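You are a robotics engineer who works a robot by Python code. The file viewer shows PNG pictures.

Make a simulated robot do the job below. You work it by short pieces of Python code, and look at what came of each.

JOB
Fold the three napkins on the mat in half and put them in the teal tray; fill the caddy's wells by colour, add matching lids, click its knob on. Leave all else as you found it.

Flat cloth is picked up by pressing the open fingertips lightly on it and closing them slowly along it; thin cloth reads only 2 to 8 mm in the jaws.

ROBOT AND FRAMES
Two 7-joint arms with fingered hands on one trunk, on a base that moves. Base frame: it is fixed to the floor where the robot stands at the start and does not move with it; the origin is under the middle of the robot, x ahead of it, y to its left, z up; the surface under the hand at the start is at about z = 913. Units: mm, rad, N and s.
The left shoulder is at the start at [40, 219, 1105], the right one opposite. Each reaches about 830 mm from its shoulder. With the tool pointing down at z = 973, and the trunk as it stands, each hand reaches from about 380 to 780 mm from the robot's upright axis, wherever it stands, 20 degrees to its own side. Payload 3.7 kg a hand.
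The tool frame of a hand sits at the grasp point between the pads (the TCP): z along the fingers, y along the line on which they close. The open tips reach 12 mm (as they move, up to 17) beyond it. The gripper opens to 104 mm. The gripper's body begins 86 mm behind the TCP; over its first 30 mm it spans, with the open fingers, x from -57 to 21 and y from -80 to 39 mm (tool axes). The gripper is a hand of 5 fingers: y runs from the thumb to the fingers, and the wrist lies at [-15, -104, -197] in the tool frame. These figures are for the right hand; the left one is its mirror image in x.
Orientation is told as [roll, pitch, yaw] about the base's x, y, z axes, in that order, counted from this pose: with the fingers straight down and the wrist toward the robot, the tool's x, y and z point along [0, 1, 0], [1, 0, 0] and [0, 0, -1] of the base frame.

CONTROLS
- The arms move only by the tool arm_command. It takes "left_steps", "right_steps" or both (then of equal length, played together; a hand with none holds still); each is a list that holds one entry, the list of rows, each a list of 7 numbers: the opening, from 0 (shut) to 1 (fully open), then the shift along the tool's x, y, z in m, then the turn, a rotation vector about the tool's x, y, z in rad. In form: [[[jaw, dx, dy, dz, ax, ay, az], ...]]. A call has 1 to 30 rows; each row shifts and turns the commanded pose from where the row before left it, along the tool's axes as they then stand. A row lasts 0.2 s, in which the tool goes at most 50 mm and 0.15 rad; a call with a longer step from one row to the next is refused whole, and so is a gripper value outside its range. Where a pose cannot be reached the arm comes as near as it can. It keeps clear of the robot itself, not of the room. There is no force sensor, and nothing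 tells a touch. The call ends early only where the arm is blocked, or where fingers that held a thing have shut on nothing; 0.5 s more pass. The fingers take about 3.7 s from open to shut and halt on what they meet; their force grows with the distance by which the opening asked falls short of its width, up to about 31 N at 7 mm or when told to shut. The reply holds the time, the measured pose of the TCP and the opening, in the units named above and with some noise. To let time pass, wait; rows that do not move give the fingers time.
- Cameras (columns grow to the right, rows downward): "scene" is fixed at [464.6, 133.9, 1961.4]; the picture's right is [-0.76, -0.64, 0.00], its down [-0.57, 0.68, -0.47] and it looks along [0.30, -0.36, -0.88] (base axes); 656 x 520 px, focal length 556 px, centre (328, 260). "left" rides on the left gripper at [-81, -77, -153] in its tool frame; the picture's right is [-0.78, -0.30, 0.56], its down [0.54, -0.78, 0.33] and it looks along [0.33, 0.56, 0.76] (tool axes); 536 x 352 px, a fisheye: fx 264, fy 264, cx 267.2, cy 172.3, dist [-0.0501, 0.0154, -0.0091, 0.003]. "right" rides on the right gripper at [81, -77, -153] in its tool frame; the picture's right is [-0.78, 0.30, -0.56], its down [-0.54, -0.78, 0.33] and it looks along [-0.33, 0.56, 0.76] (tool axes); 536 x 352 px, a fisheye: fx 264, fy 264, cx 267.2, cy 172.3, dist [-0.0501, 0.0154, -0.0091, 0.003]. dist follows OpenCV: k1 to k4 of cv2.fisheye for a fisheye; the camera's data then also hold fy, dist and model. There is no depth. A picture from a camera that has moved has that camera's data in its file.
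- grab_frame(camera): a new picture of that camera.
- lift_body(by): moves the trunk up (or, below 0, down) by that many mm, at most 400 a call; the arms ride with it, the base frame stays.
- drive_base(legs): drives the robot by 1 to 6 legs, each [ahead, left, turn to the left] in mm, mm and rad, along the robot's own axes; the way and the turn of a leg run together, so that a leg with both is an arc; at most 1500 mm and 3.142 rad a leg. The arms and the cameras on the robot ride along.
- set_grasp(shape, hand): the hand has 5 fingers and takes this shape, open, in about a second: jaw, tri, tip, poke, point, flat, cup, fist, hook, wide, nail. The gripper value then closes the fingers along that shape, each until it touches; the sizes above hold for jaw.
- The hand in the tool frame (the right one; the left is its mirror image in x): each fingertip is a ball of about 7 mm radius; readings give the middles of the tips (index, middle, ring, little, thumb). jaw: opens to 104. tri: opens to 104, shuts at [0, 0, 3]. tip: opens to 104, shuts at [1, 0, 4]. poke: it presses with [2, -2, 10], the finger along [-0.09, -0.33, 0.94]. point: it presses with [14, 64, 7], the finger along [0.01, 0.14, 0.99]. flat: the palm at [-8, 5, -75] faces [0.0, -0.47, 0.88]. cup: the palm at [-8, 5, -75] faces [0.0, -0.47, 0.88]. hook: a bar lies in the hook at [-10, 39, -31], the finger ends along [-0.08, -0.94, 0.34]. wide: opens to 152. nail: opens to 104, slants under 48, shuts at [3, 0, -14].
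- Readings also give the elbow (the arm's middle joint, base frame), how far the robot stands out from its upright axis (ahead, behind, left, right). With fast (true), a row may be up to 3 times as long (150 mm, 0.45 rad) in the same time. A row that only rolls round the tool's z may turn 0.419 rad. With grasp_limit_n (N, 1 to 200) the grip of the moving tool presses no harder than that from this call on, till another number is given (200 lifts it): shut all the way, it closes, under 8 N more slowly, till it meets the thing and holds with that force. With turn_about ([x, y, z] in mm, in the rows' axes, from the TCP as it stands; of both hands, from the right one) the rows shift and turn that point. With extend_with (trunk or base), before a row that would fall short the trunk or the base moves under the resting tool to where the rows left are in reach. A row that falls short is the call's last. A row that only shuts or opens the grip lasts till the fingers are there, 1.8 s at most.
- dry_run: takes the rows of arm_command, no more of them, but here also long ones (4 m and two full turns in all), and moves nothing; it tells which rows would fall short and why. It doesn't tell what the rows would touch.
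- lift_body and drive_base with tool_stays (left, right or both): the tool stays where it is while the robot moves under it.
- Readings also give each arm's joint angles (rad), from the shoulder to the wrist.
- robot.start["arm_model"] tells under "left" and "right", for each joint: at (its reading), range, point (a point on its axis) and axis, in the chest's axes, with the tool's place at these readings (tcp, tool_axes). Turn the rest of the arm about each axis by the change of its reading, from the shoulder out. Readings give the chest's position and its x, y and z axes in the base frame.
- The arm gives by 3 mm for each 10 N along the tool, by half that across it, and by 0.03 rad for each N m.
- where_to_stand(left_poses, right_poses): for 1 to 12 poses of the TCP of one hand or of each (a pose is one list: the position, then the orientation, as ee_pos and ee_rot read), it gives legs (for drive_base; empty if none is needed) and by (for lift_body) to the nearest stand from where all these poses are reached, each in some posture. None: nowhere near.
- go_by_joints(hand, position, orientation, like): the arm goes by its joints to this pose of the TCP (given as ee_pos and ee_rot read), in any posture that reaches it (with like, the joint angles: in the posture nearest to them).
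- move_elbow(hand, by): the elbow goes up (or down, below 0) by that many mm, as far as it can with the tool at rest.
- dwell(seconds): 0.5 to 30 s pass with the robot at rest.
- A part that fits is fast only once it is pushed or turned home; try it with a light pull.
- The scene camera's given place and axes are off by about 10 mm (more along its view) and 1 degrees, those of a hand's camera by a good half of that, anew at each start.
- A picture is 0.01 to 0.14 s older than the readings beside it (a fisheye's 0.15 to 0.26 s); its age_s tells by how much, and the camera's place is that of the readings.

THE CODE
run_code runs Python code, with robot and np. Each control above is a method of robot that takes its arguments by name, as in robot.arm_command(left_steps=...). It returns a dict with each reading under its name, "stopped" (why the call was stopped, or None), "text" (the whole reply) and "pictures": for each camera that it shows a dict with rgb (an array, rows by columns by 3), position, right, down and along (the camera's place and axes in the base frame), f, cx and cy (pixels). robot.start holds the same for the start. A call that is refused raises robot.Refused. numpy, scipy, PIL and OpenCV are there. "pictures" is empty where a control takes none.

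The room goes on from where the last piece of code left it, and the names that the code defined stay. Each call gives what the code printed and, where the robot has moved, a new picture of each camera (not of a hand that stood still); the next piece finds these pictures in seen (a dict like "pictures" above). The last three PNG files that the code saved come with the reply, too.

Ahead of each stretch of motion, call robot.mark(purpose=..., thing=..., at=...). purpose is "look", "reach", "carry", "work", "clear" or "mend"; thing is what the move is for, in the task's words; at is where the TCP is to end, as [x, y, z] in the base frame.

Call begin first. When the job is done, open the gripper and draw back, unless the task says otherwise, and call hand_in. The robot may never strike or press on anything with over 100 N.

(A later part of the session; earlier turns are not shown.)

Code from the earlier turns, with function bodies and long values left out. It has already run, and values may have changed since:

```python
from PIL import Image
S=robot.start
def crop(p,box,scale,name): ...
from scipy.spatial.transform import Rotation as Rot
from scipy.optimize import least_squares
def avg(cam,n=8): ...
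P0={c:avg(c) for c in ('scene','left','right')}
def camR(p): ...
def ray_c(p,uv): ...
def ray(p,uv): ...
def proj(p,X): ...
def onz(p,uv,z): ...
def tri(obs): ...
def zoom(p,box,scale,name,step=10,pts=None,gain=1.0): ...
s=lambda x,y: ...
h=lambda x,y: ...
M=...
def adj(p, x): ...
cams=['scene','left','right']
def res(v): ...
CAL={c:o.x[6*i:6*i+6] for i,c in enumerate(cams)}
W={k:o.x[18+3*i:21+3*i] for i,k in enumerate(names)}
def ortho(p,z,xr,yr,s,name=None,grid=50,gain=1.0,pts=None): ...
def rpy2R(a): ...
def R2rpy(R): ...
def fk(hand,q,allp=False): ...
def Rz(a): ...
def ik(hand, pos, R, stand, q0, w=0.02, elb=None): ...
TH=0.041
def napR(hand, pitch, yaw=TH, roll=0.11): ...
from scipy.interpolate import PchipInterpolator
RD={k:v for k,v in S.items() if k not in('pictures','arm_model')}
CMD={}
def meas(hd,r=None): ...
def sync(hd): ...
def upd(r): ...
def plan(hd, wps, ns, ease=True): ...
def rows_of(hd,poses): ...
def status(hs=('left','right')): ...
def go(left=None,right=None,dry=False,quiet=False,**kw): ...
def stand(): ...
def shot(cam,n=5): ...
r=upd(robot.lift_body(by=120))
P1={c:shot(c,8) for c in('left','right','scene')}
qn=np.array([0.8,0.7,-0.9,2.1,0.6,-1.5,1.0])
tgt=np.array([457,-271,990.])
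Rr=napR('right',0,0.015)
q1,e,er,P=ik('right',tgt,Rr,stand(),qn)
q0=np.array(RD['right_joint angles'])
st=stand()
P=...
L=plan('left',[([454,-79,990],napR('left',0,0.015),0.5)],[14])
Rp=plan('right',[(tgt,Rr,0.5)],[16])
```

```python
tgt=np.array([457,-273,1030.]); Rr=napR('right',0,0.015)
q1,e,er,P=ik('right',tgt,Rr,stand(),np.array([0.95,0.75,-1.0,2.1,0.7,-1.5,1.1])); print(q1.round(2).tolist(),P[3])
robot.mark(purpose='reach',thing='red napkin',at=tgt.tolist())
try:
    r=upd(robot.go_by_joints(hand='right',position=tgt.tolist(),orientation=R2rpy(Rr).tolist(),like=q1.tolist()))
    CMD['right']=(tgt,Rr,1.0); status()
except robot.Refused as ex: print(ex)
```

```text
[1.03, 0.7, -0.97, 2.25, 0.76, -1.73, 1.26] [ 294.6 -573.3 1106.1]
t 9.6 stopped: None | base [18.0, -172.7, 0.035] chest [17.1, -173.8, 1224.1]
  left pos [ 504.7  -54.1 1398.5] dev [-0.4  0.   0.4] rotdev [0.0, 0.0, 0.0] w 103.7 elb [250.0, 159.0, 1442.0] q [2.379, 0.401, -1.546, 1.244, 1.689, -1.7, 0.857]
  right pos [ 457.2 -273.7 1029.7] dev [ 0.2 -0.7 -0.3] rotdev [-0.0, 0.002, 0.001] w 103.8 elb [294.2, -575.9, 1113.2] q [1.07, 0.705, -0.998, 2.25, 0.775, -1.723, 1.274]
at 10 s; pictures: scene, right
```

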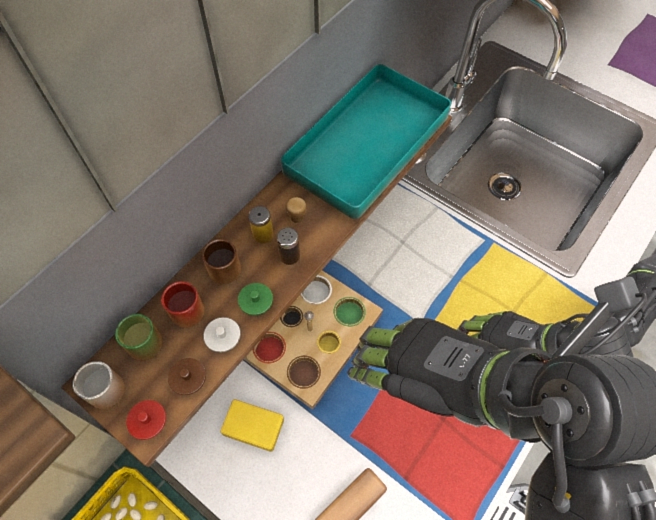

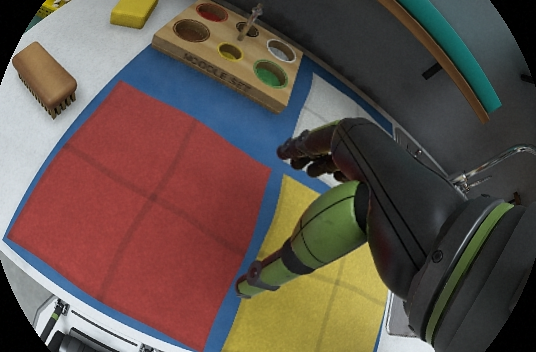

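```python
P2={'right':shot('right',10)}
zoom(P2['right'],(130,0,340,130),6.5,'a.png',gain=1.4)
zoom(P2['right'],(340,0,536,200),5,'b.png',gain=1.6)
L=plan('left',[([454,-77,958],napR('left',0,0.015),0.5)],[14])
Rp=plan('right',[([456,-273,958],napR('right',0,0.015),0.5)],[14])
r=go(left=L,right=Rp,dry=True)
```

```text
left 14 rows, max step 41.0 0.01
right 14 rows, max step 6.7 0.0
every row is in reach
left fingertips at the last pose, as now bent (base frame): [[511.0, -82.0, 957.0], [511.0, -66.0, 954.0], [512.0, -48.0, 956.0], [509.0, -31.0, 974.0], [393.0, -78.0, 958.0]]
right fingertips at the last pose, as now bent (base frame): [[514.0, -266.0, 956.0], [515.0, -283.0, 953.0], [515.0, -300.0, 955.0], [513.0, -317.0, 972.0], [397.0, -274.0, 956.0]]
at 10 s; pictures: scene, a.png, b.png
```

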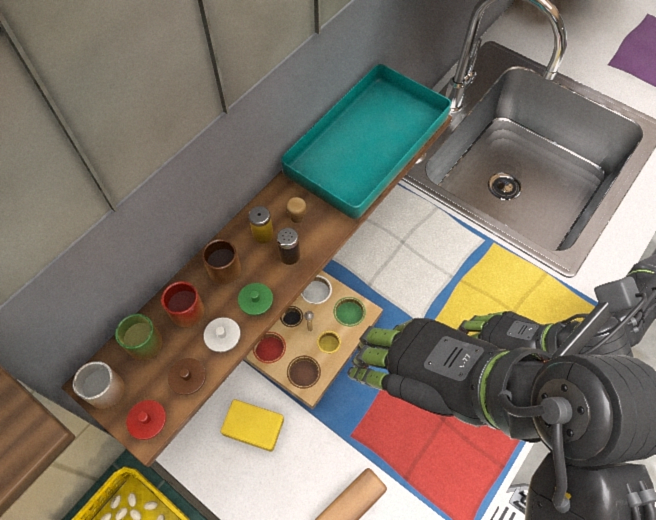

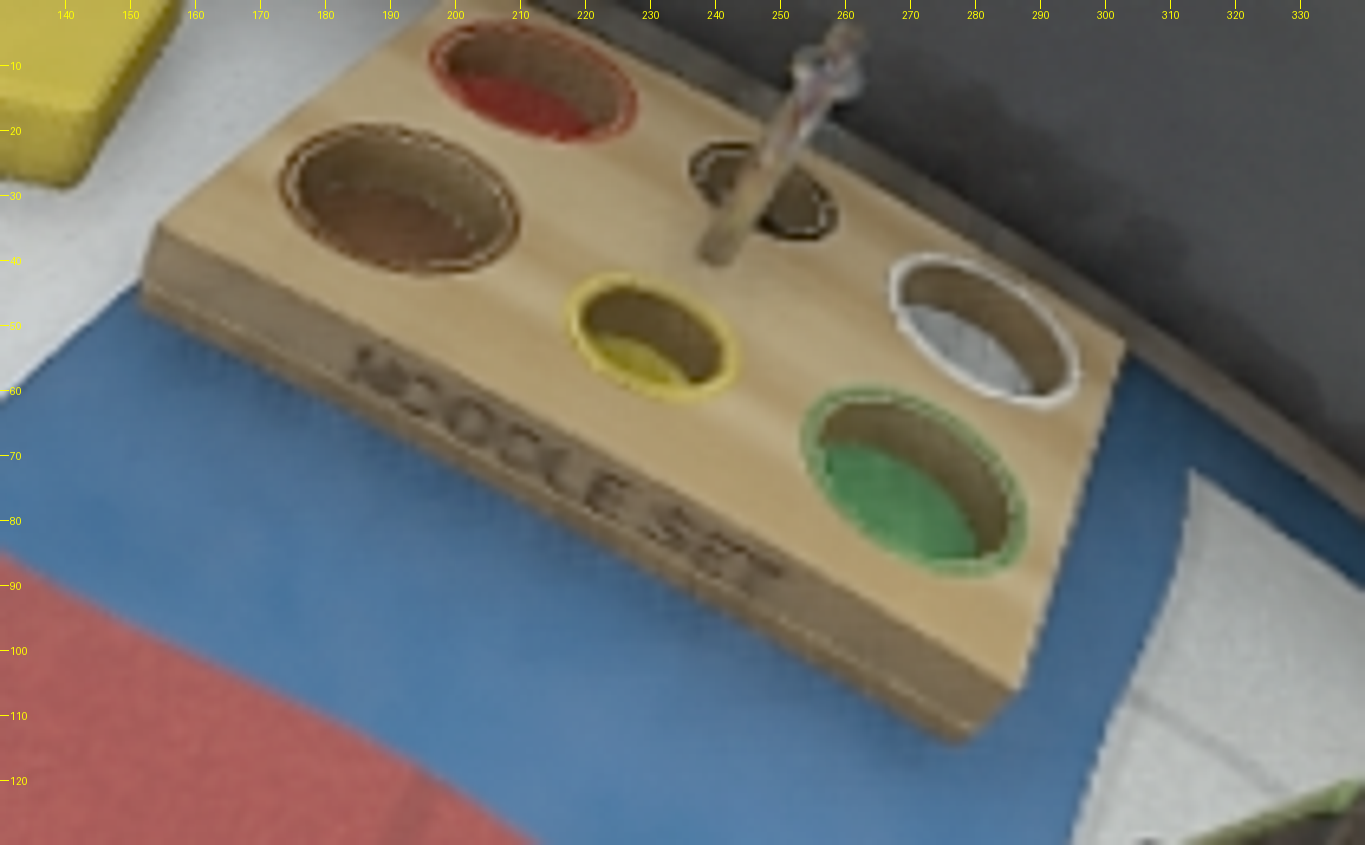

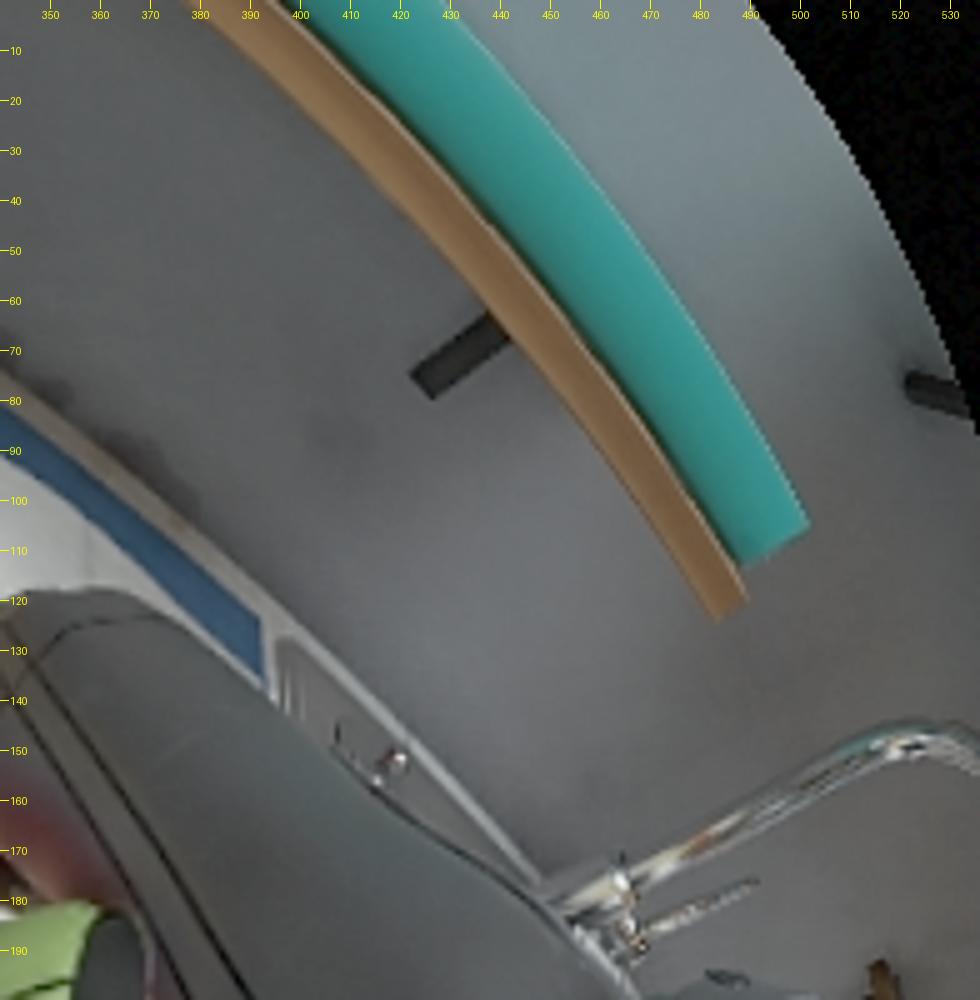

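```python
robot.mark(purpose='reach',thing='red napkin',at=[455,-273,932])
r=go(left=L,right=Rp)
print(RD['left_fingertips'],RD['right_fingertips'])
P3={c:shot(c,8) for c in('left','right','scene')}
crop(P3['left'],(0,0,536,352),2.4,'a.png')
crop(P3['right'],(0,0,536,352),2.4,'b.png')
```

```text
t 13.5 stopped: None | base [18.0, -172.7, 0.035] chest [17.1, -173.6, 1223.8]
  left pos [452.5 -76.5 959.2] dev [-1.5  0.5  1.2] rotdev [-0.003, 0.002, 0.0] w 52.2 elb [301.9, 235.1, 1246.1] q [1.681, 0.66, -1.953, 2.18, 0.766, -1.197, 1.78]
  right pos [ 456.1 -272.6  958.1] dev [0.1 0.4 0.1] rotdev [-0.002, 0.002, 0.001] w 51.8 elb [270.0, -582.8, 1081.0] q [0.916, 0.731, -1.094, 2.222, 0.585, -1.574, 1.285]
[[-6.3, 33.0, 4.2], [10.9, 33.1, 3.7], [27.3, 34.0, 0.2], [44.1, 36.4, -11.7], [0.7, -33.7, 2.8]] [[5.5, 32.8, 3.8], [-10.8, 32.9, 3.7], [-26.8, 32.6, 0.7], [-42.8, 36.3, -11.5], [-0.3, -34.3, 2.3]]
at 14 s; pictures: scene, right, left, a.png, b.png
```

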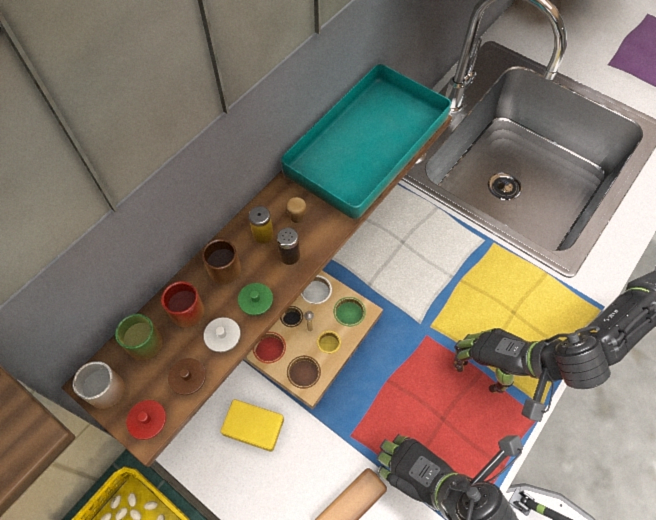

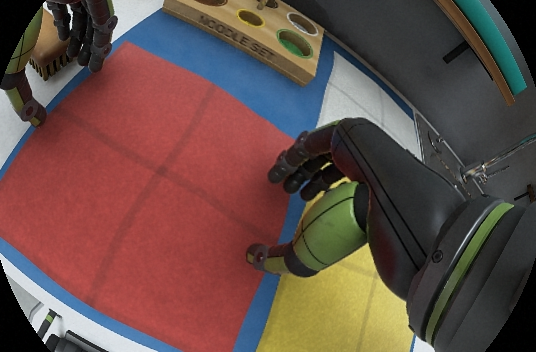

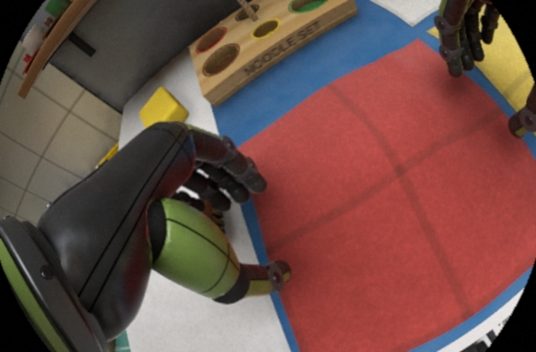

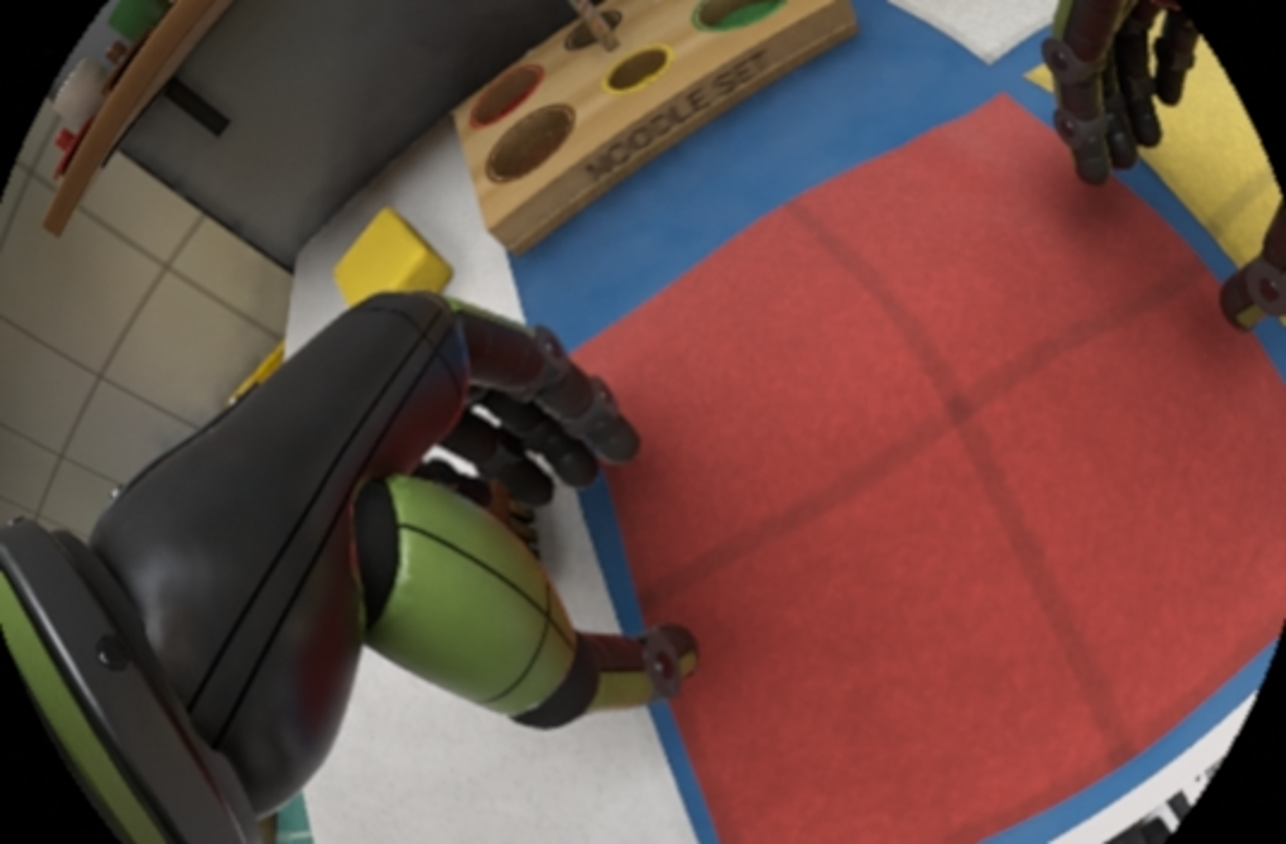

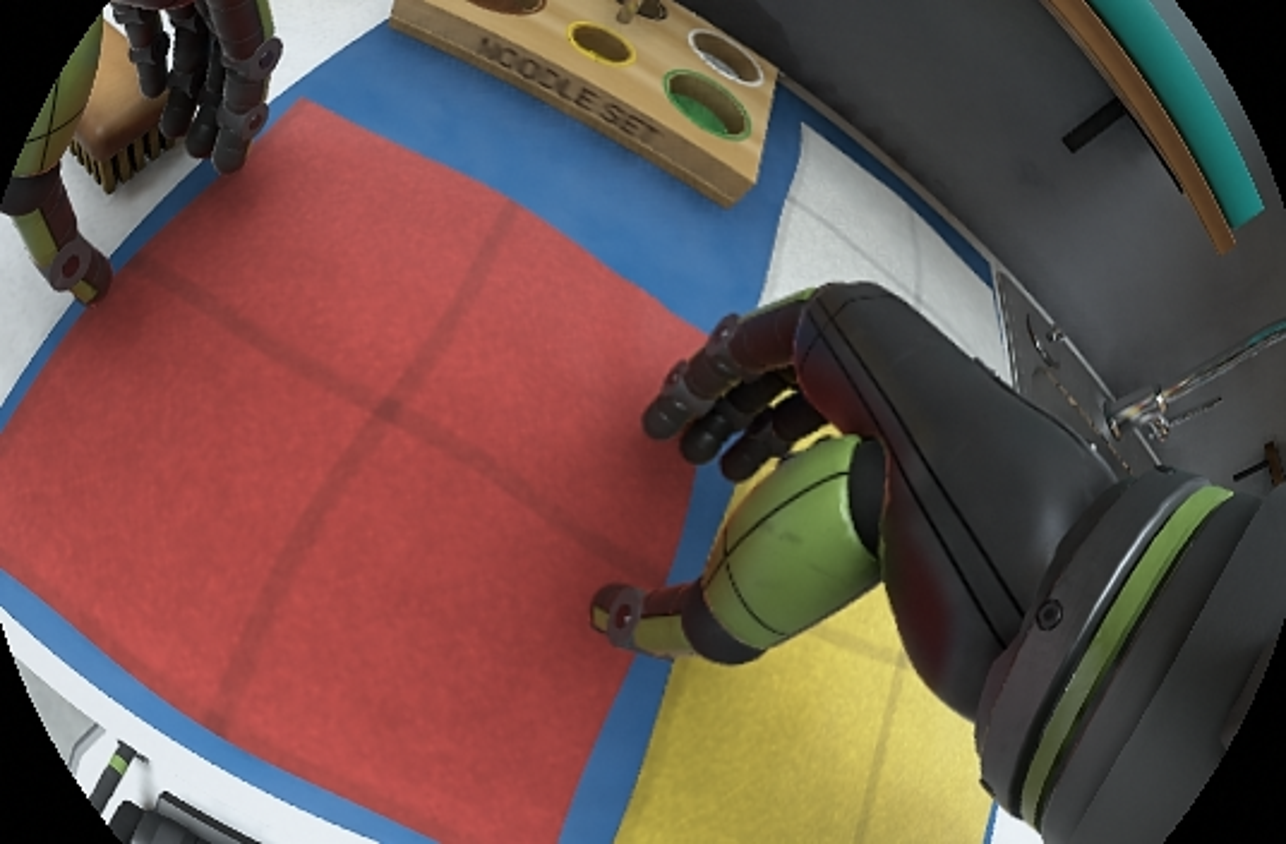

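```python
SH={'s0':P0['scene'],'l0':P0['left'],'r0':P0['right'],'l1':P1['left']['raw'],'r1':P1['right']['raw'],'r2':P2['right']['raw'],'l3':P3['left']['raw'],'r3':P3['right']['raw']}
OB={k:[({'scene':'s0','left':'l0','right':'r0'}[p['cam']],uv) for p,uv in o_] for k,o_ in M.items()}
def add(sh,f,d):
    for k,uv in d.items(): OB.setdefault(k,[]).append((sh,f(*uv)))
add('l1',h,dict(red_FL=(961,605),red_FR=(1177,466),red_NR=(1295,700),red_NL=(1057,845),red_C=(1132,641),yel_FL=(1189,451),yel_NL=(1309,682),yel_FR=(1344,321),yel_C=(1343,473),wh_NL=(1174,437),wh_NR=(1332,304),wh_FL=(1037,258),wh_FR=(1182,155),wh_C=(1185,267),w_red=(881,400),w_brn=(919,461),w_yel=(984,420),w_grn=(1042,373),w_wht=(996,315),w_blk=(937,356),mat_FL=(820,369),lid_grn=(771,276),lid_wht=(691,337),cup_brn=(720,192),cup_red=(636,261),cup_grn=(566,307),sh_yel=(808,125),sh_blk=(840,165),knob=(897,115),tray_FL=(901,43)))
add('r1',h,dict(red_FL=(185,371),red_FR=(344,488),red_NR=(239,680),red_NL=(66,547),red_C=(211,512),yel_FL=(361,495),yel_NL=(257,688),yel_FR=(542,604),yel_NR=(461,797),yel_C=(413,643),wh_NL=(365,479),wh_NR=(544,590),wh_FL=(469,326),wh_FR=(619,428),wh_C=(510,446),w_red=(309,245),w_brn=(270,290),w_yel=(316,323),w_grn=(368,353),w_wht=(401,303),mat_FL=(326,196),mat_NR=(467,803),lid_grn=(341,102),lid_wht=(293,71),cup_brn=(401,54),cup_red=(338,18),sh_yel=(462,93),sh_blk=(426,119),knob=(491,152),tray_FL=(569,144)))
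g=lambda x,y:(x/2.4,y/2.4)
add('l3',g,dict(red_FR=(1005,93),red_C=(959,408),yel_FL=(1025,76),wh_NL=(991,63),w_red=(507,95),w_brn=(531,143),w_yel=(639,69),cad_NLb=(517,254),cad_NRb=(859,31),shelf_NLt=(44,226),shelf_NLb=(58,235)))
add('r3',g,dict(red_FL=(303,98),red_C=(388,409),wh_FL=(802,122),w_yel=(602,43),w_grn=(707,104),w_wht=(726,58),cad_NRb=(728,209),cad_NLb=(389,24),cad_NRt=(755,184),cad_FRt=(777,68),shelf_NRt=(1237,244),shelf_NRb=(1222,254)))
z2=lambda x,y:(130+x/6.5,y/6.5)
add('r2',z2,dict(w_red=(533,80),w_brn=(400,198),w_yel=(653,337),w_grn=(914,482),w_wht=(983,331),w_blk=(763,191),cad_NLt=(158,226),cad_NLb=(137,298),cad_NRt=(1022,690),cad_NRb=(962,748),cad_FRt=(1126,343),wh_FL=(1190,467)))
add('r2',lambda x,y:(340+x/5,y/5),dict(shelf_NRt=(748,600),shelf_NRb=(718,621)))
add('r1',h,dict(shelf_NRt=(727,425),shelf_NLt=(150,43)))
add('l1',h,dict(shelf_NRt=(1256,19)))
add('s0',s,dict(shelf_NLt=(326,1019),cad_NRt=(843,682)))
OB.pop('cad_NR'); OB.pop('post'); OB.pop('shelf_NLb'); OB.pop('cad_NLt')
# fingertip centres seen by own camera (tool coordinates)
TIPS=[('left',[-6.3,33,4.2],g(621,443)),('right',[5.5,32.8,3.8],g(660,420)),('left',[10.9,33.1,3.7],g(581,471)),('right',[-10.8,32.9,3.7],g(698,447)),('right',[5.7,58.3,2.8],h(738,396)),('left',[-5.7,58.3,2.3],h(647,409))]
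def toolcam(p,hd,pose):
    T,A=pose; q=dict(p); q['position']=A.T@(p['position']-T)
    for k in('right','down','along'): q[k]=A.T@p[k]
    return q
TC={hd:toolcam(P3[hd]['raw'],hd,P3[hd]['tcp'][hd]) for hd in('left','right')}
for hd in TC: print(hd,TC[hd]['position'],[TC[hd][k].round(4).tolist() for k in('right','down','along')])
def BA(verbose=True):
    global CAL,W,CS
    names=[k for k in OB if len(OB[k])>=2]; shs=[k for k in SH if k!='s0']; n0=18+6*len(shs)
    grp=[[k for k in names if k.startswith(g_)] for g_ in ('w_','lid_','cup_')]+[[k for k in names if k[:3] in('red','yel','wh_')]]
    def camsof(v):
        cal={c:v[6*i:6*i+6] for i,c in enumerate(cams)}
        C={'s0':adj(SH['s0'],cal['scene'])}
        for i,k in enumerate(shs): C[k]=adj(adj(SH[k],v[18+6*i:24+6*i]),cal[SH[k]['cam']])
        return cal,C
    idx={k:[(i,uv) for i,n in enumerate(names) for sh,uv in OB[n] if sh==k] for k in SH}
    def res(v):
        cal,C=camsof(v); X=v[n0:].reshape(-1,3); r=[]
        for k,l in idx.items():
            if l: r.append(((proj(C[k],X[[i for i,_ in l]])-np.array([uv for _,uv in l]))/0.5).ravel())
        for g_ in grp:
            z=X[[names.index(k) for k in g_],2]; r.append((z-z.mean())/0.7)
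        r.append([(z.mean()-916)/3])
        for hd,t,uv in TIPS: r.append((proj(adj(TC[hd],cal[hd]),t)-uv)/1.5)
        r+=[v[0:3]/0.017,v[3:6]/[10,10,15]]
        for i in (1,2): r+=[v[6*i:6*i+3]/0.009,v[6*i+3:6*i+6]/5]
        D=v[18:n0].reshape(-1,6); r.append((D/[.004,.004,.004,2,2,2]).ravel())
        return np.concatenate(r)
    v0=np.r_[np.concatenate([CAL[c] for c in cams]),np.zeros(6*len(shs))]
    _,C=camsof(v0); v0=np.r_[v0,np.concatenate([tri([(C[sh],uv) for sh,uv in OB[k]])[0] for k in names])]
    o=least_squares(res,v0,loss='soft_l1',x_scale='jac',max_nfev=40)
    CAL,CS=camsof(o.x); W={k:o.x[n0+3*i:n0+3*i+3] for i,k in enumerate(names)}
    print('cost',o.cost,len(o.fun))
    for c in cams: print(c,np.degrees(CAL[c][:3]).round(2).tolist(),CAL[c][3:])
    for i,k in enumerate(shs): print(k,np.degrees(o.x[18+6*i:21+6*i]).round(2).tolist(),camR(SH[k])@o.x[21+6*i:24+6*i])
    if verbose:
        for k in names: print(k,W[k],[sh for sh,uv in OB[k] if np.linalg.norm(proj(CS[sh],W[k])-uv)>1])
    print([np.round(proj(adj(TC[hd],CAL[hd]),t)-uv,1) for hd,t,uv in TIPS])
BA(); SC=CS['s0']
```

```text
left [ -81.1  -77.1 -153.3] [[-0.7758, -0.2954, 0.5575], [0.5347, -0.777, 0.3323], [0.3349, 0.5559, 0.7609]]
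right [  80.4  -76.3 -152.8] [[-0.7774, 0.296, -0.555], [-0.5338, -0.7771, 0.3332], [-0.3327, 0.5554, 0.7623]]
cost 67.26183523864441 476
scene [0.69, 0.45, 0.03] [-11.5  -0.1  17.3]
left [0.31, -0.25, 0.09] [ 4.1 -1.   8.2]
right [-0.03, 0.34, 0.0] [-4.1  4.4 -9.1]
l0 [0.02, -0.0, 0.01] [-1.7 -0.7 -0.9]
r0 [-0.13, 0.06, 0.13] [ 0.3 -1.8  0.2]
l1 [-0.05, 0.03, -0.08] [-0.4  0.3 -0.4]
r1 [-0.08, 0.1, 0.13] [ 0.1 -1.6  0.6]
r2 [0.08, 0.02, -0.22] [0.9 2.1 0.1]
l3 [0.05, -0.09, 0.09] [2.  0.8 0.7]
r3 [0.17, -0.05, -0.07] [-1.3  0.8  1.4]
red_FL [570.9 -51.2 914. ] []
red_FR [ 576.4 -296.9  914.5] []
red_NR [ 327.7 -300.4  914.1] []
red_NL [321.8 -53.4 914.1] []
red_C [ 460.3 -182.2  914.2] []
yel_FL [ 581.4 -316.3  914. ] []
yel_FR [ 588.3 -563.2  914.1] ['l1']
yel_NR [ 339.1 -570.6  914.1] []
yel_NL [ 331.7 -321.6  914.2] []
yel_C [ 471.  -449.9  914.2] []
wh_NL [ 600.7 -310.4  913.9] []
wh_NR [ 607.  -557.5  914.1] ['l1']
wh_FL [ 849.9 -305.   913.9] []
wh_C [ 739.8 -437.4  914.2] []
w_red [788.7 -73.1 941.5] []
w_brn [708.  -78.9 941.3] []
w_yel [ 709.9 -154.1  941.7] []
w_grn [ 718.7 -228.1  941.3] []
w_wht [ 799.9 -222.2  941.3] []
w_blk [ 799.  -146.8  941.4] []
lid_grn [ 789.2  -70.7 1182. ] ['l1']
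lid_wht [ 787.3    3.3 1181.9] ['l1']
lid_brn [ 780.8   80.4 1181.6] []
lid_red [ 779.2  159.3 1182. ] []
cup_brn [ 863.6  -77.5 1212.6] []
cup_red [ 856.7   11.  1212.4] []
cup_grn [ 866.1   87.2 1212. ] []
cup_wht [ 854.9  168.6 1212. ] []
sh_yel [ 861.7 -164.1 1219.4] []
sh_blk [ 802.1 -163.3 1219.3] []
knob [ 843.  -226.9 1193.9] []
tray_FL [ 922.4 -280.6 1194.7] []
cnt_FL [911.4 206.1 903.8] []
mat_FL [883.9 -26.3 911.9] []
mat_NR [ 335.8 -581.1  909.5] []
mat_NL [315.9 -49.4 916.8] []
wh_FR [ 858.8 -550.   914. ] []
cad_NLb [655.8 -41.8 916.6] []
cad_NRb [ 673.1 -273.1  915.4] []
shelf_NLt [ 736.2  197.1 1154. ] []
cad_NRt [ 670.3 -273.4  942.8] []
cad_FRt [ 842.1 -260.1  942.3] []
shelf_NRt [ 769.8 -585.1 1158.3] []
shelf_NRb [ 767.2 -583.7 1141.7] []
[array([ 0.6, -0.4]), array([0.1, 0.8]), array([-0.1, -0.9]), array([-0.7, -0.3]), array([-0.1, -0.2]), array([-0.3,  1.2])]
at 14 s; pictures: none, as the robot has not moved
```

```python
def tipsw(hd):
    p,R=meas(hd); return p+np.array(RD[hd+'_fingertips'])@R.T
pts=list(tipsw('left'))+list(tipsw('right'))+[meas('left')[0],meas('right')[0]]
print(np.array(pts))
a=ortho(adj(SH['l3'],CAL['left']),914.5,(300,620),(-330,-20),2.2,'im',pts=pts); b=ortho(adj(SH['r3'],CAL['right']),914.5,(300,620),(-330,-20),2.2,'im',pts=pts)
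def cat(ims,name):
    im=Image.new('RGB',(sum(i.width for i in ims)+6*len(ims),max(i.height for i in ims))); x=0
    for i in ims: im.paste(i,(x,0)); x+=i.width+6
    im.save(name)
cat([a,b],'a.png')
zoom(P3['scene'],(360,300,620,520),5,'b.png',pts=proj(SC,np.array(pts)))
```

```text
[[ 485.6  -82.7  955.7]
 [ 485.4  -65.6  954.2]
 [ 486.1  -48.9  955.9]
 [ 488.2  -30.8  965.8]
 [ 418.8  -76.6  956.4]
 [ 488.8 -266.2  954.8]
 [ 489.2 -282.4  953.2]
 [ 489.1 -298.6  954.5]
 [ 493.1 -315.8  964.8]
 [ 421.8 -273.2  955.8]
 [ 452.5  -76.5  959.2]
 [ 456.1 -272.6  958.1]]
at 14 s; pictures: a.png, b.png
```

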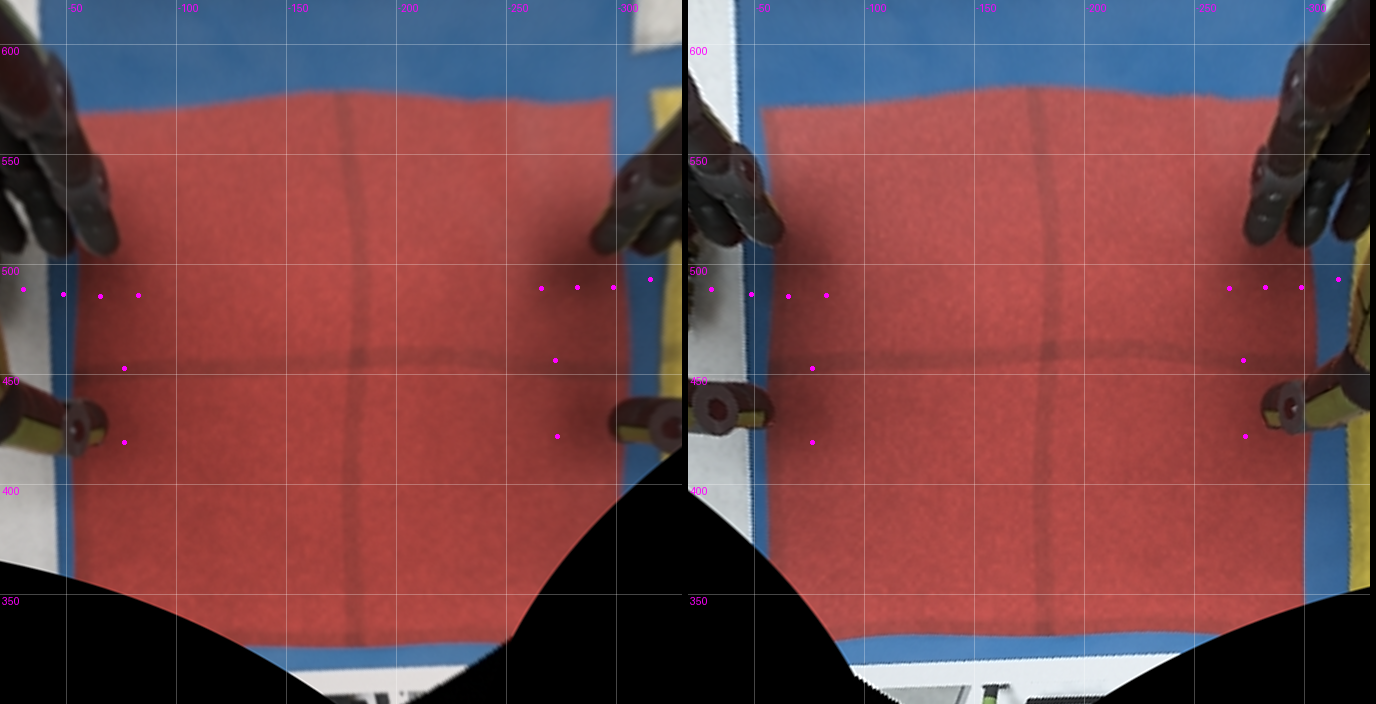

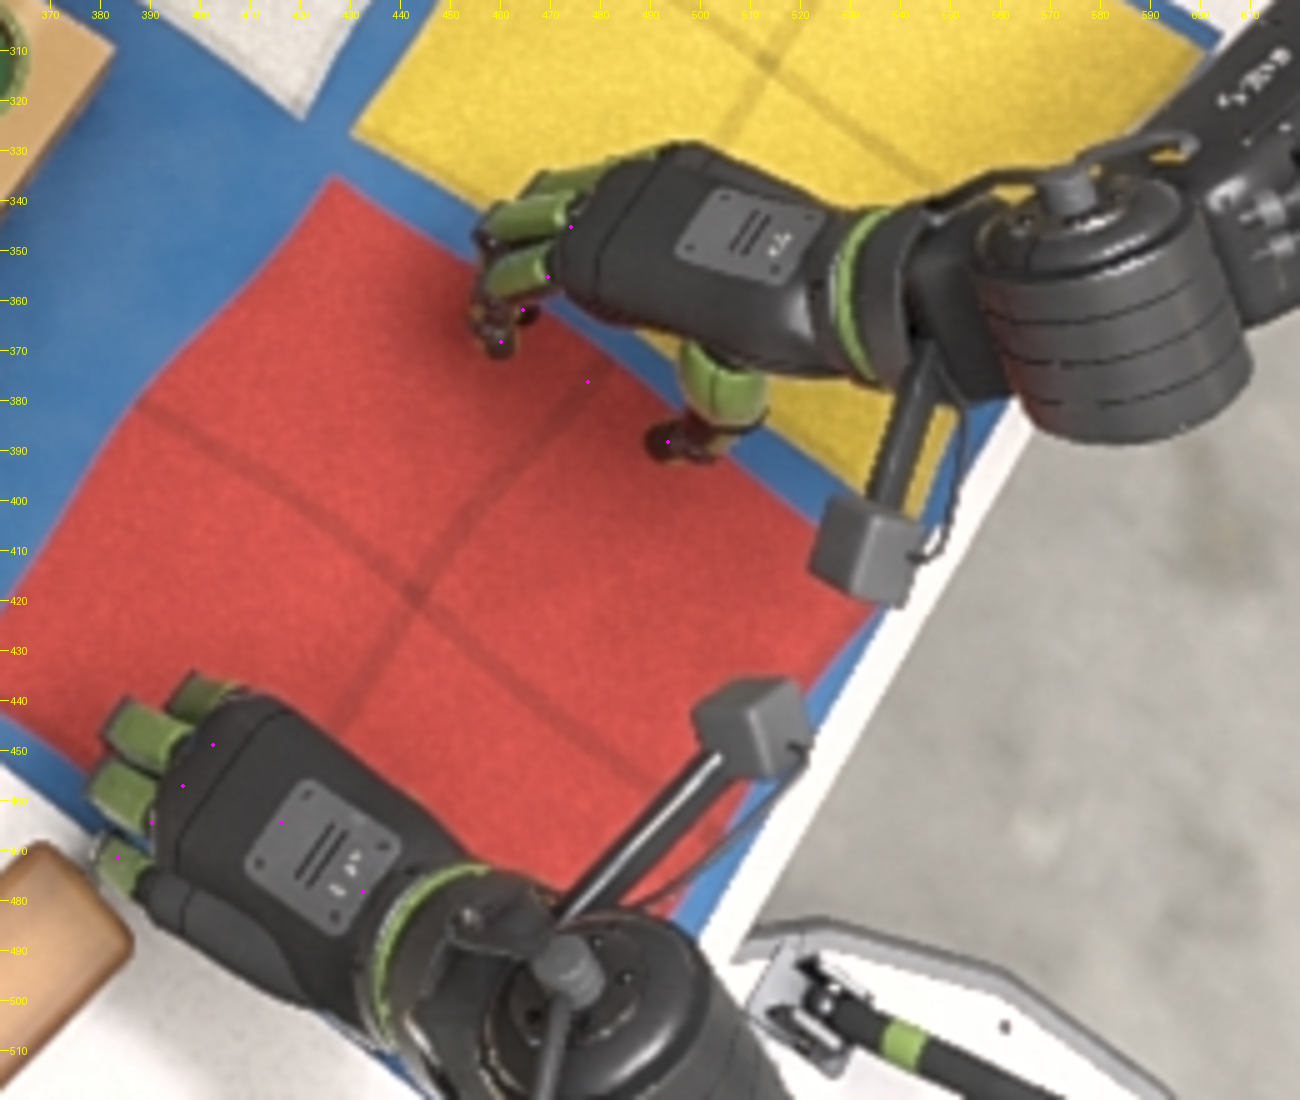

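```python
RL=napR('left',0.03,0.018,0.09); RR=napR('right',0.03,0.018,0.09)
L=plan('left',[([452,-89,935],RL,0.5),([452,-89,923.5],RL,0.5)],[3,3])
Rp=plan('right',[([455,-268,935],RR,0.5),([455,-268,923.5],RR,0.5)],[3,3])
robot.mark(purpose='reach',thing='red napkin',at=[455,-268,923])
r=go(left=L,right=Rp)
print(RD['left_fingertips'],RD['right_fingertips']); print(tipsw('left'),tipsw('right'))
```

```text
t 15.1 stopped: None | base [18.0, -172.7, 0.035] chest [16.8, -173.7, 1223.9]
  left pos [450.8 -88.9 924.9] dev [-1.2  0.1  1.4] rotdev [-0.0, 0.004, -0.002] w 52.2 elb [316.0, 217.0, 1221.1] q [1.587, 0.588, -1.979, 2.147, 0.635, -1.239, 1.852]
  right pos [ 454.5 -267.4  924.5] dev [-0.5  0.6  1. ] rotdev [0.001, 0.007, -0.001] w 51.8 elb [262.0, -579.1, 1064.0] q [0.85, 0.714, -1.154, 2.196, 0.456, -1.527, 1.3]
[[-6.3, 33.0, 4.2], [10.9, 33.1, 3.7], [26.2, 33.2, -0.4], [44.1, 36.4, -11.7], [0.7, -33.7, 2.8]] [[5.5, 32.8, 3.8], [-10.8, 32.9, 3.7], [-26.8, 32.6, 0.7], [-42.8, 36.3, -11.5], [-0.3, -34.3, 2.3]]
[[484.  -95.  922.1]
 [483.8 -77.8 921.1]
 [483.6 -62.2 923.8]
 [486.3 -43.4 933.5]
 [417.2 -89.  921.2]] [[ 487.3 -261.   922. ]
 [ 487.7 -277.3  920.6]
 [ 487.6 -293.5  922.1]
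 [ 491.4 -310.4  932.9]
 [ 420.3 -268.1  921.4]]
at 15 s; pictures: scene, right, left
```

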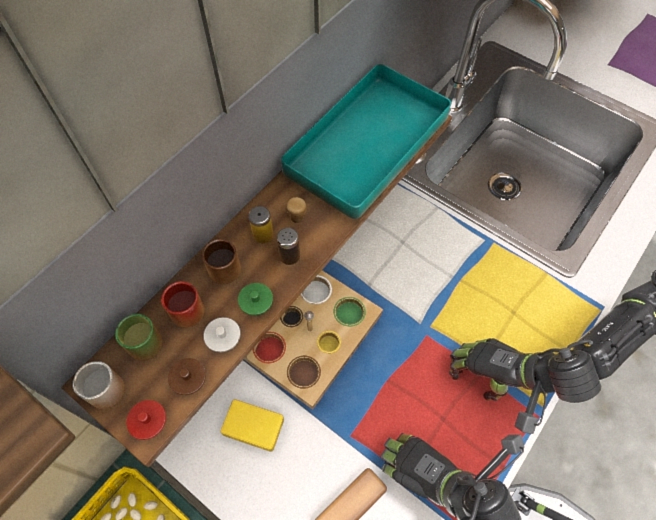

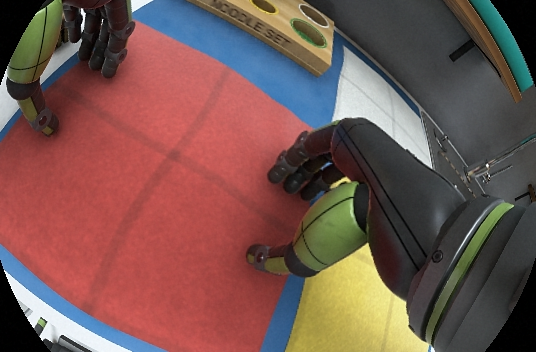

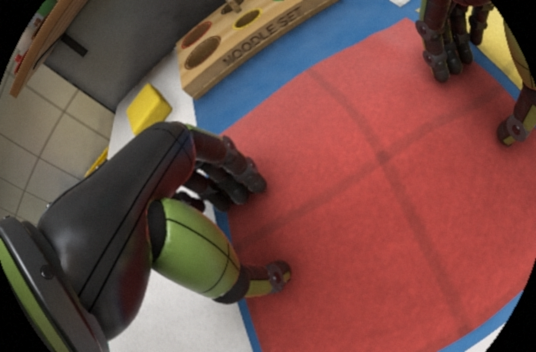

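```python
L=plan('left',[([452,-89,921],RL,0.5)],[1]); Rp=plan('right',[([455,-268,921],RR,0.5)],[1])
r=go(left=L,right=Rp)
print(RD['left_fingertips'],RD['right_fingertips']); print(tipsw('left'),tipsw('right'))
P4={c:shot(c,6) for c in('left','right')}
zoom(P4['right'],(0,0,180,160),5,'a.png',gain=1.3); zoom(P4['left'],(380,0,536,160),5,'b.png',gain=1.3)
```

```text
t 16.0 stopped: None | base [18.0, -172.7, 0.035] chest [16.1, -173.6, 1223.9]
  left pos [449.9 -89.  923.8] dev [-2.1  0.   2.8] rotdev [-0.001, 0.005, -0.002] w 51.8 elb [316.1, 216.0, 1219.8] q [1.583, 0.588, -1.981, 2.143, 0.634, -1.237, 1.85]
  right pos [ 454.6 -267.4  924.5] dev [-0.4  0.6  3.5] rotdev [0.001, 0.0, 0.0] w 52.2 elb [260.7, -579.1, 1064.0] q [0.846, 0.716, -1.155, 2.196, 0.447, -1.522, 1.3]
[[-6.3, 33.0, 4.2], [10.9, 33.1, 3.7], [26.2, 33.2, -0.4], [44.1, 36.4, -11.7], [0.2, -33.7, 2.9]] [[5.5, 32.8, 3.8], [-10.8, 32.9, 3.7], [-26.8, 32.6, 0.7], [-42.8, 36.3, -11.5], [-0.3, -34.3, 2.3]]
[[483.1 -95.1 921. ]
 [482.9 -78.  920. ]
 [482.7 -62.3 922.6]
 [485.4 -43.4 932.4]
 [416.3 -89.6 920.1]] [[ 487.4 -261.   922.2]
 [ 487.8 -277.2  920.8]
 [ 487.8 -293.4  922.3]
 [ 491.4 -310.4  933.1]
 [ 420.4 -268.1  921.2]]
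at 16 s; pictures: scene, a.png, b.png
```

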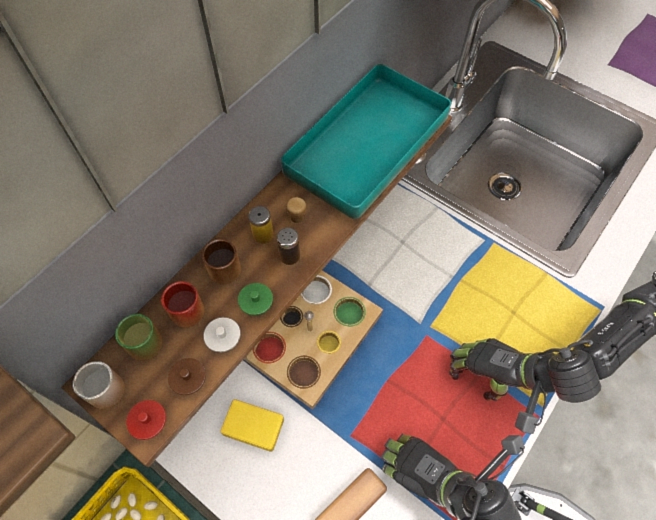

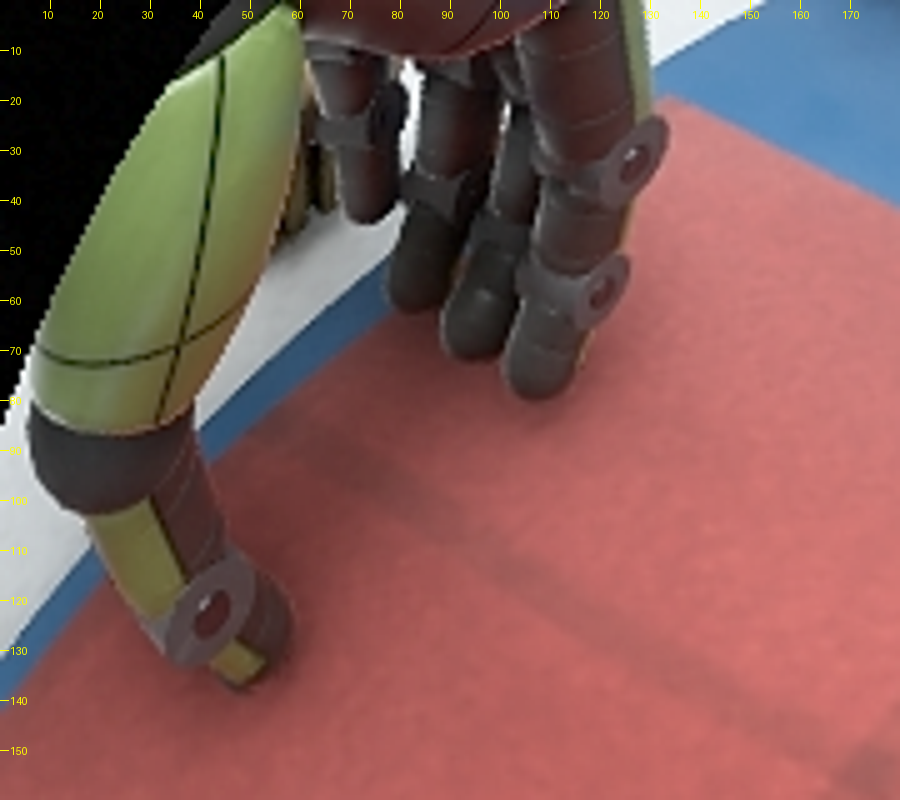

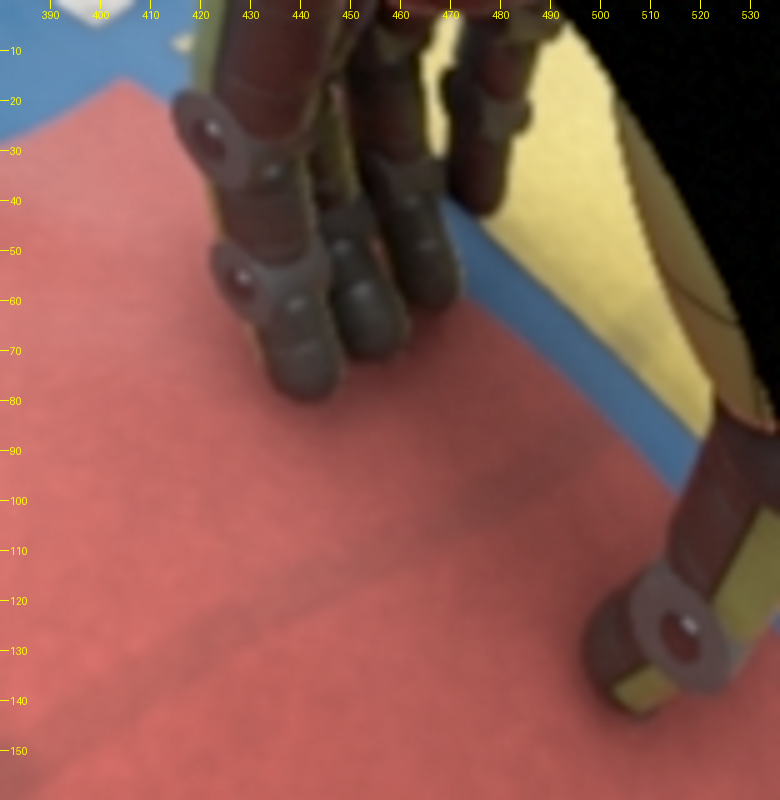

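```python
robot.mark(purpose='work',thing='red napkin: pinch its middle crease',at=[455,-268,923])
L=plan('left',[(None,None,0.0),(None,None,0.0)],[12,1]); Rp=plan('right',[(None,None,0.0),(None,None,0.0)],[12,1])
r=go(left=L,right=Rp)
print(RD['left_fingertips'],RD['right_fingertips'])
def look3(sc_box=(0,0,656,520),scs=2,n=4,hs=2.2,gain=1.2,which=('left','right','scene')):
    P={c:shot(c,n) for c in which}
    for c,nm in zip(which,'abc'):
        if c=='scene': zoom(P[c],sc_box,scs,nm+'.png',step=20)
        else: zoom(P[c],(0,0,536,352),hs,nm+'.png',step=20,gain=gain)
    return P
P5=look3((330,260,620,520),4)
```

```text
!!! time_s: 17.5
left_ee_pos: [450.3, -89.0, 924.0]
left_ee_rot: [-0.091, -0.025, 0.016]
left_gripper_width: 42.9
left_shape: jaw
left_fingertips: [[-6.3, 27.9, 4.1], [10.5, 28.7, 3.2], [27.7, 29.2, -0.6], [42.7, 30.5, -12.0], [0.0, -29.1, 3.6]]
left_joint angles: [1.583, 0.588, -1.979, 2.147, 0.634, -1.241, 1.852]
left_elbow: [316.1, 216.0, 1219.8]
right_ee_pos: [456.7, -268.0, 925.4]
right_ee_rot: [0.093, -0.035, 0.015]
right_gripper_width: 44.5
right_shape: jaw
right_fingertips: [[5.9, 28.0, 4.2], [-10.9, 29.2, 5.2], [-27.4, 29.1, -0.4], [-43.5, 30.3, -12.1], [0.0, -31.6, 3.3]]
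right_joint angles: [0.846, 0.716, -1.154, 2.196, 0.442, -1.52, 1.3]
right_elbow: [260.7, -579.1, 1064.0]
left joints allow a turn about the tool's z of: [1.047, -1.571]
right joints allow a turn about the tool's z of: [1.571, -4.189]
trunk travel left (down, up): [-461.0, 10.0]
robot x, y, heading: [18.1, -172.7, 0.035]
stands out: [500.0, 300.0, 450.0, 480.0]
chest position: [17.2, -173.7, 1223.7]
chest axes: [[0.9995, 0.0329, -0.0025], [-0.0329, 0.9995, 0.0002], [0.0025, -0.0001, 1.0]]
stopped in row 2 (right hand): the held thing left the tool; the commanded pose is now the measured one
t 17.5 stopped: stopped in row 2 (right hand): the held thing left the tool; the commanded pose is now the measured one | base [18.1, -172.7, 0.035] chest [17.2, -173.7, 1223.7]
  left pos [450.3 -89.  924. ] dev [-1.7  0.   3. ] rotdev [-0.001, 0.005, -0.002] w 42.9 elb [316.1, 216.0, 1219.8] q [1.583, 0.588, -1.979, 2.147, 0.634, -1.241, 1.852]
  right pos [ 456.7 -268.   925.4] dev [1.7 0.  4.4] rotdev [0.003, -0.005, -0.003] w 44.5 elb [260.7, -579.1, 1064.0] q [0.846, 0.716, -1.154, 2.196, 0.442, -1.52, 1.3]
[[-6.3, 27.9, 4.1], [10.5, 28.7, 3.2], [27.7, 29.2, -0.6], [42.7, 30.5, -12.0], [0.0, -29.1, 3.6]] [[5.9, 28.0, 4.2], [-10.9, 29.2, 5.2], [-27.4, 29.1, -0.4], [-43.5, 30.3, -12.1], [0.0, -31.6, 3.3]]
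at 17 s; pictures: scene, right, left, a.png, b.png, c.png
```

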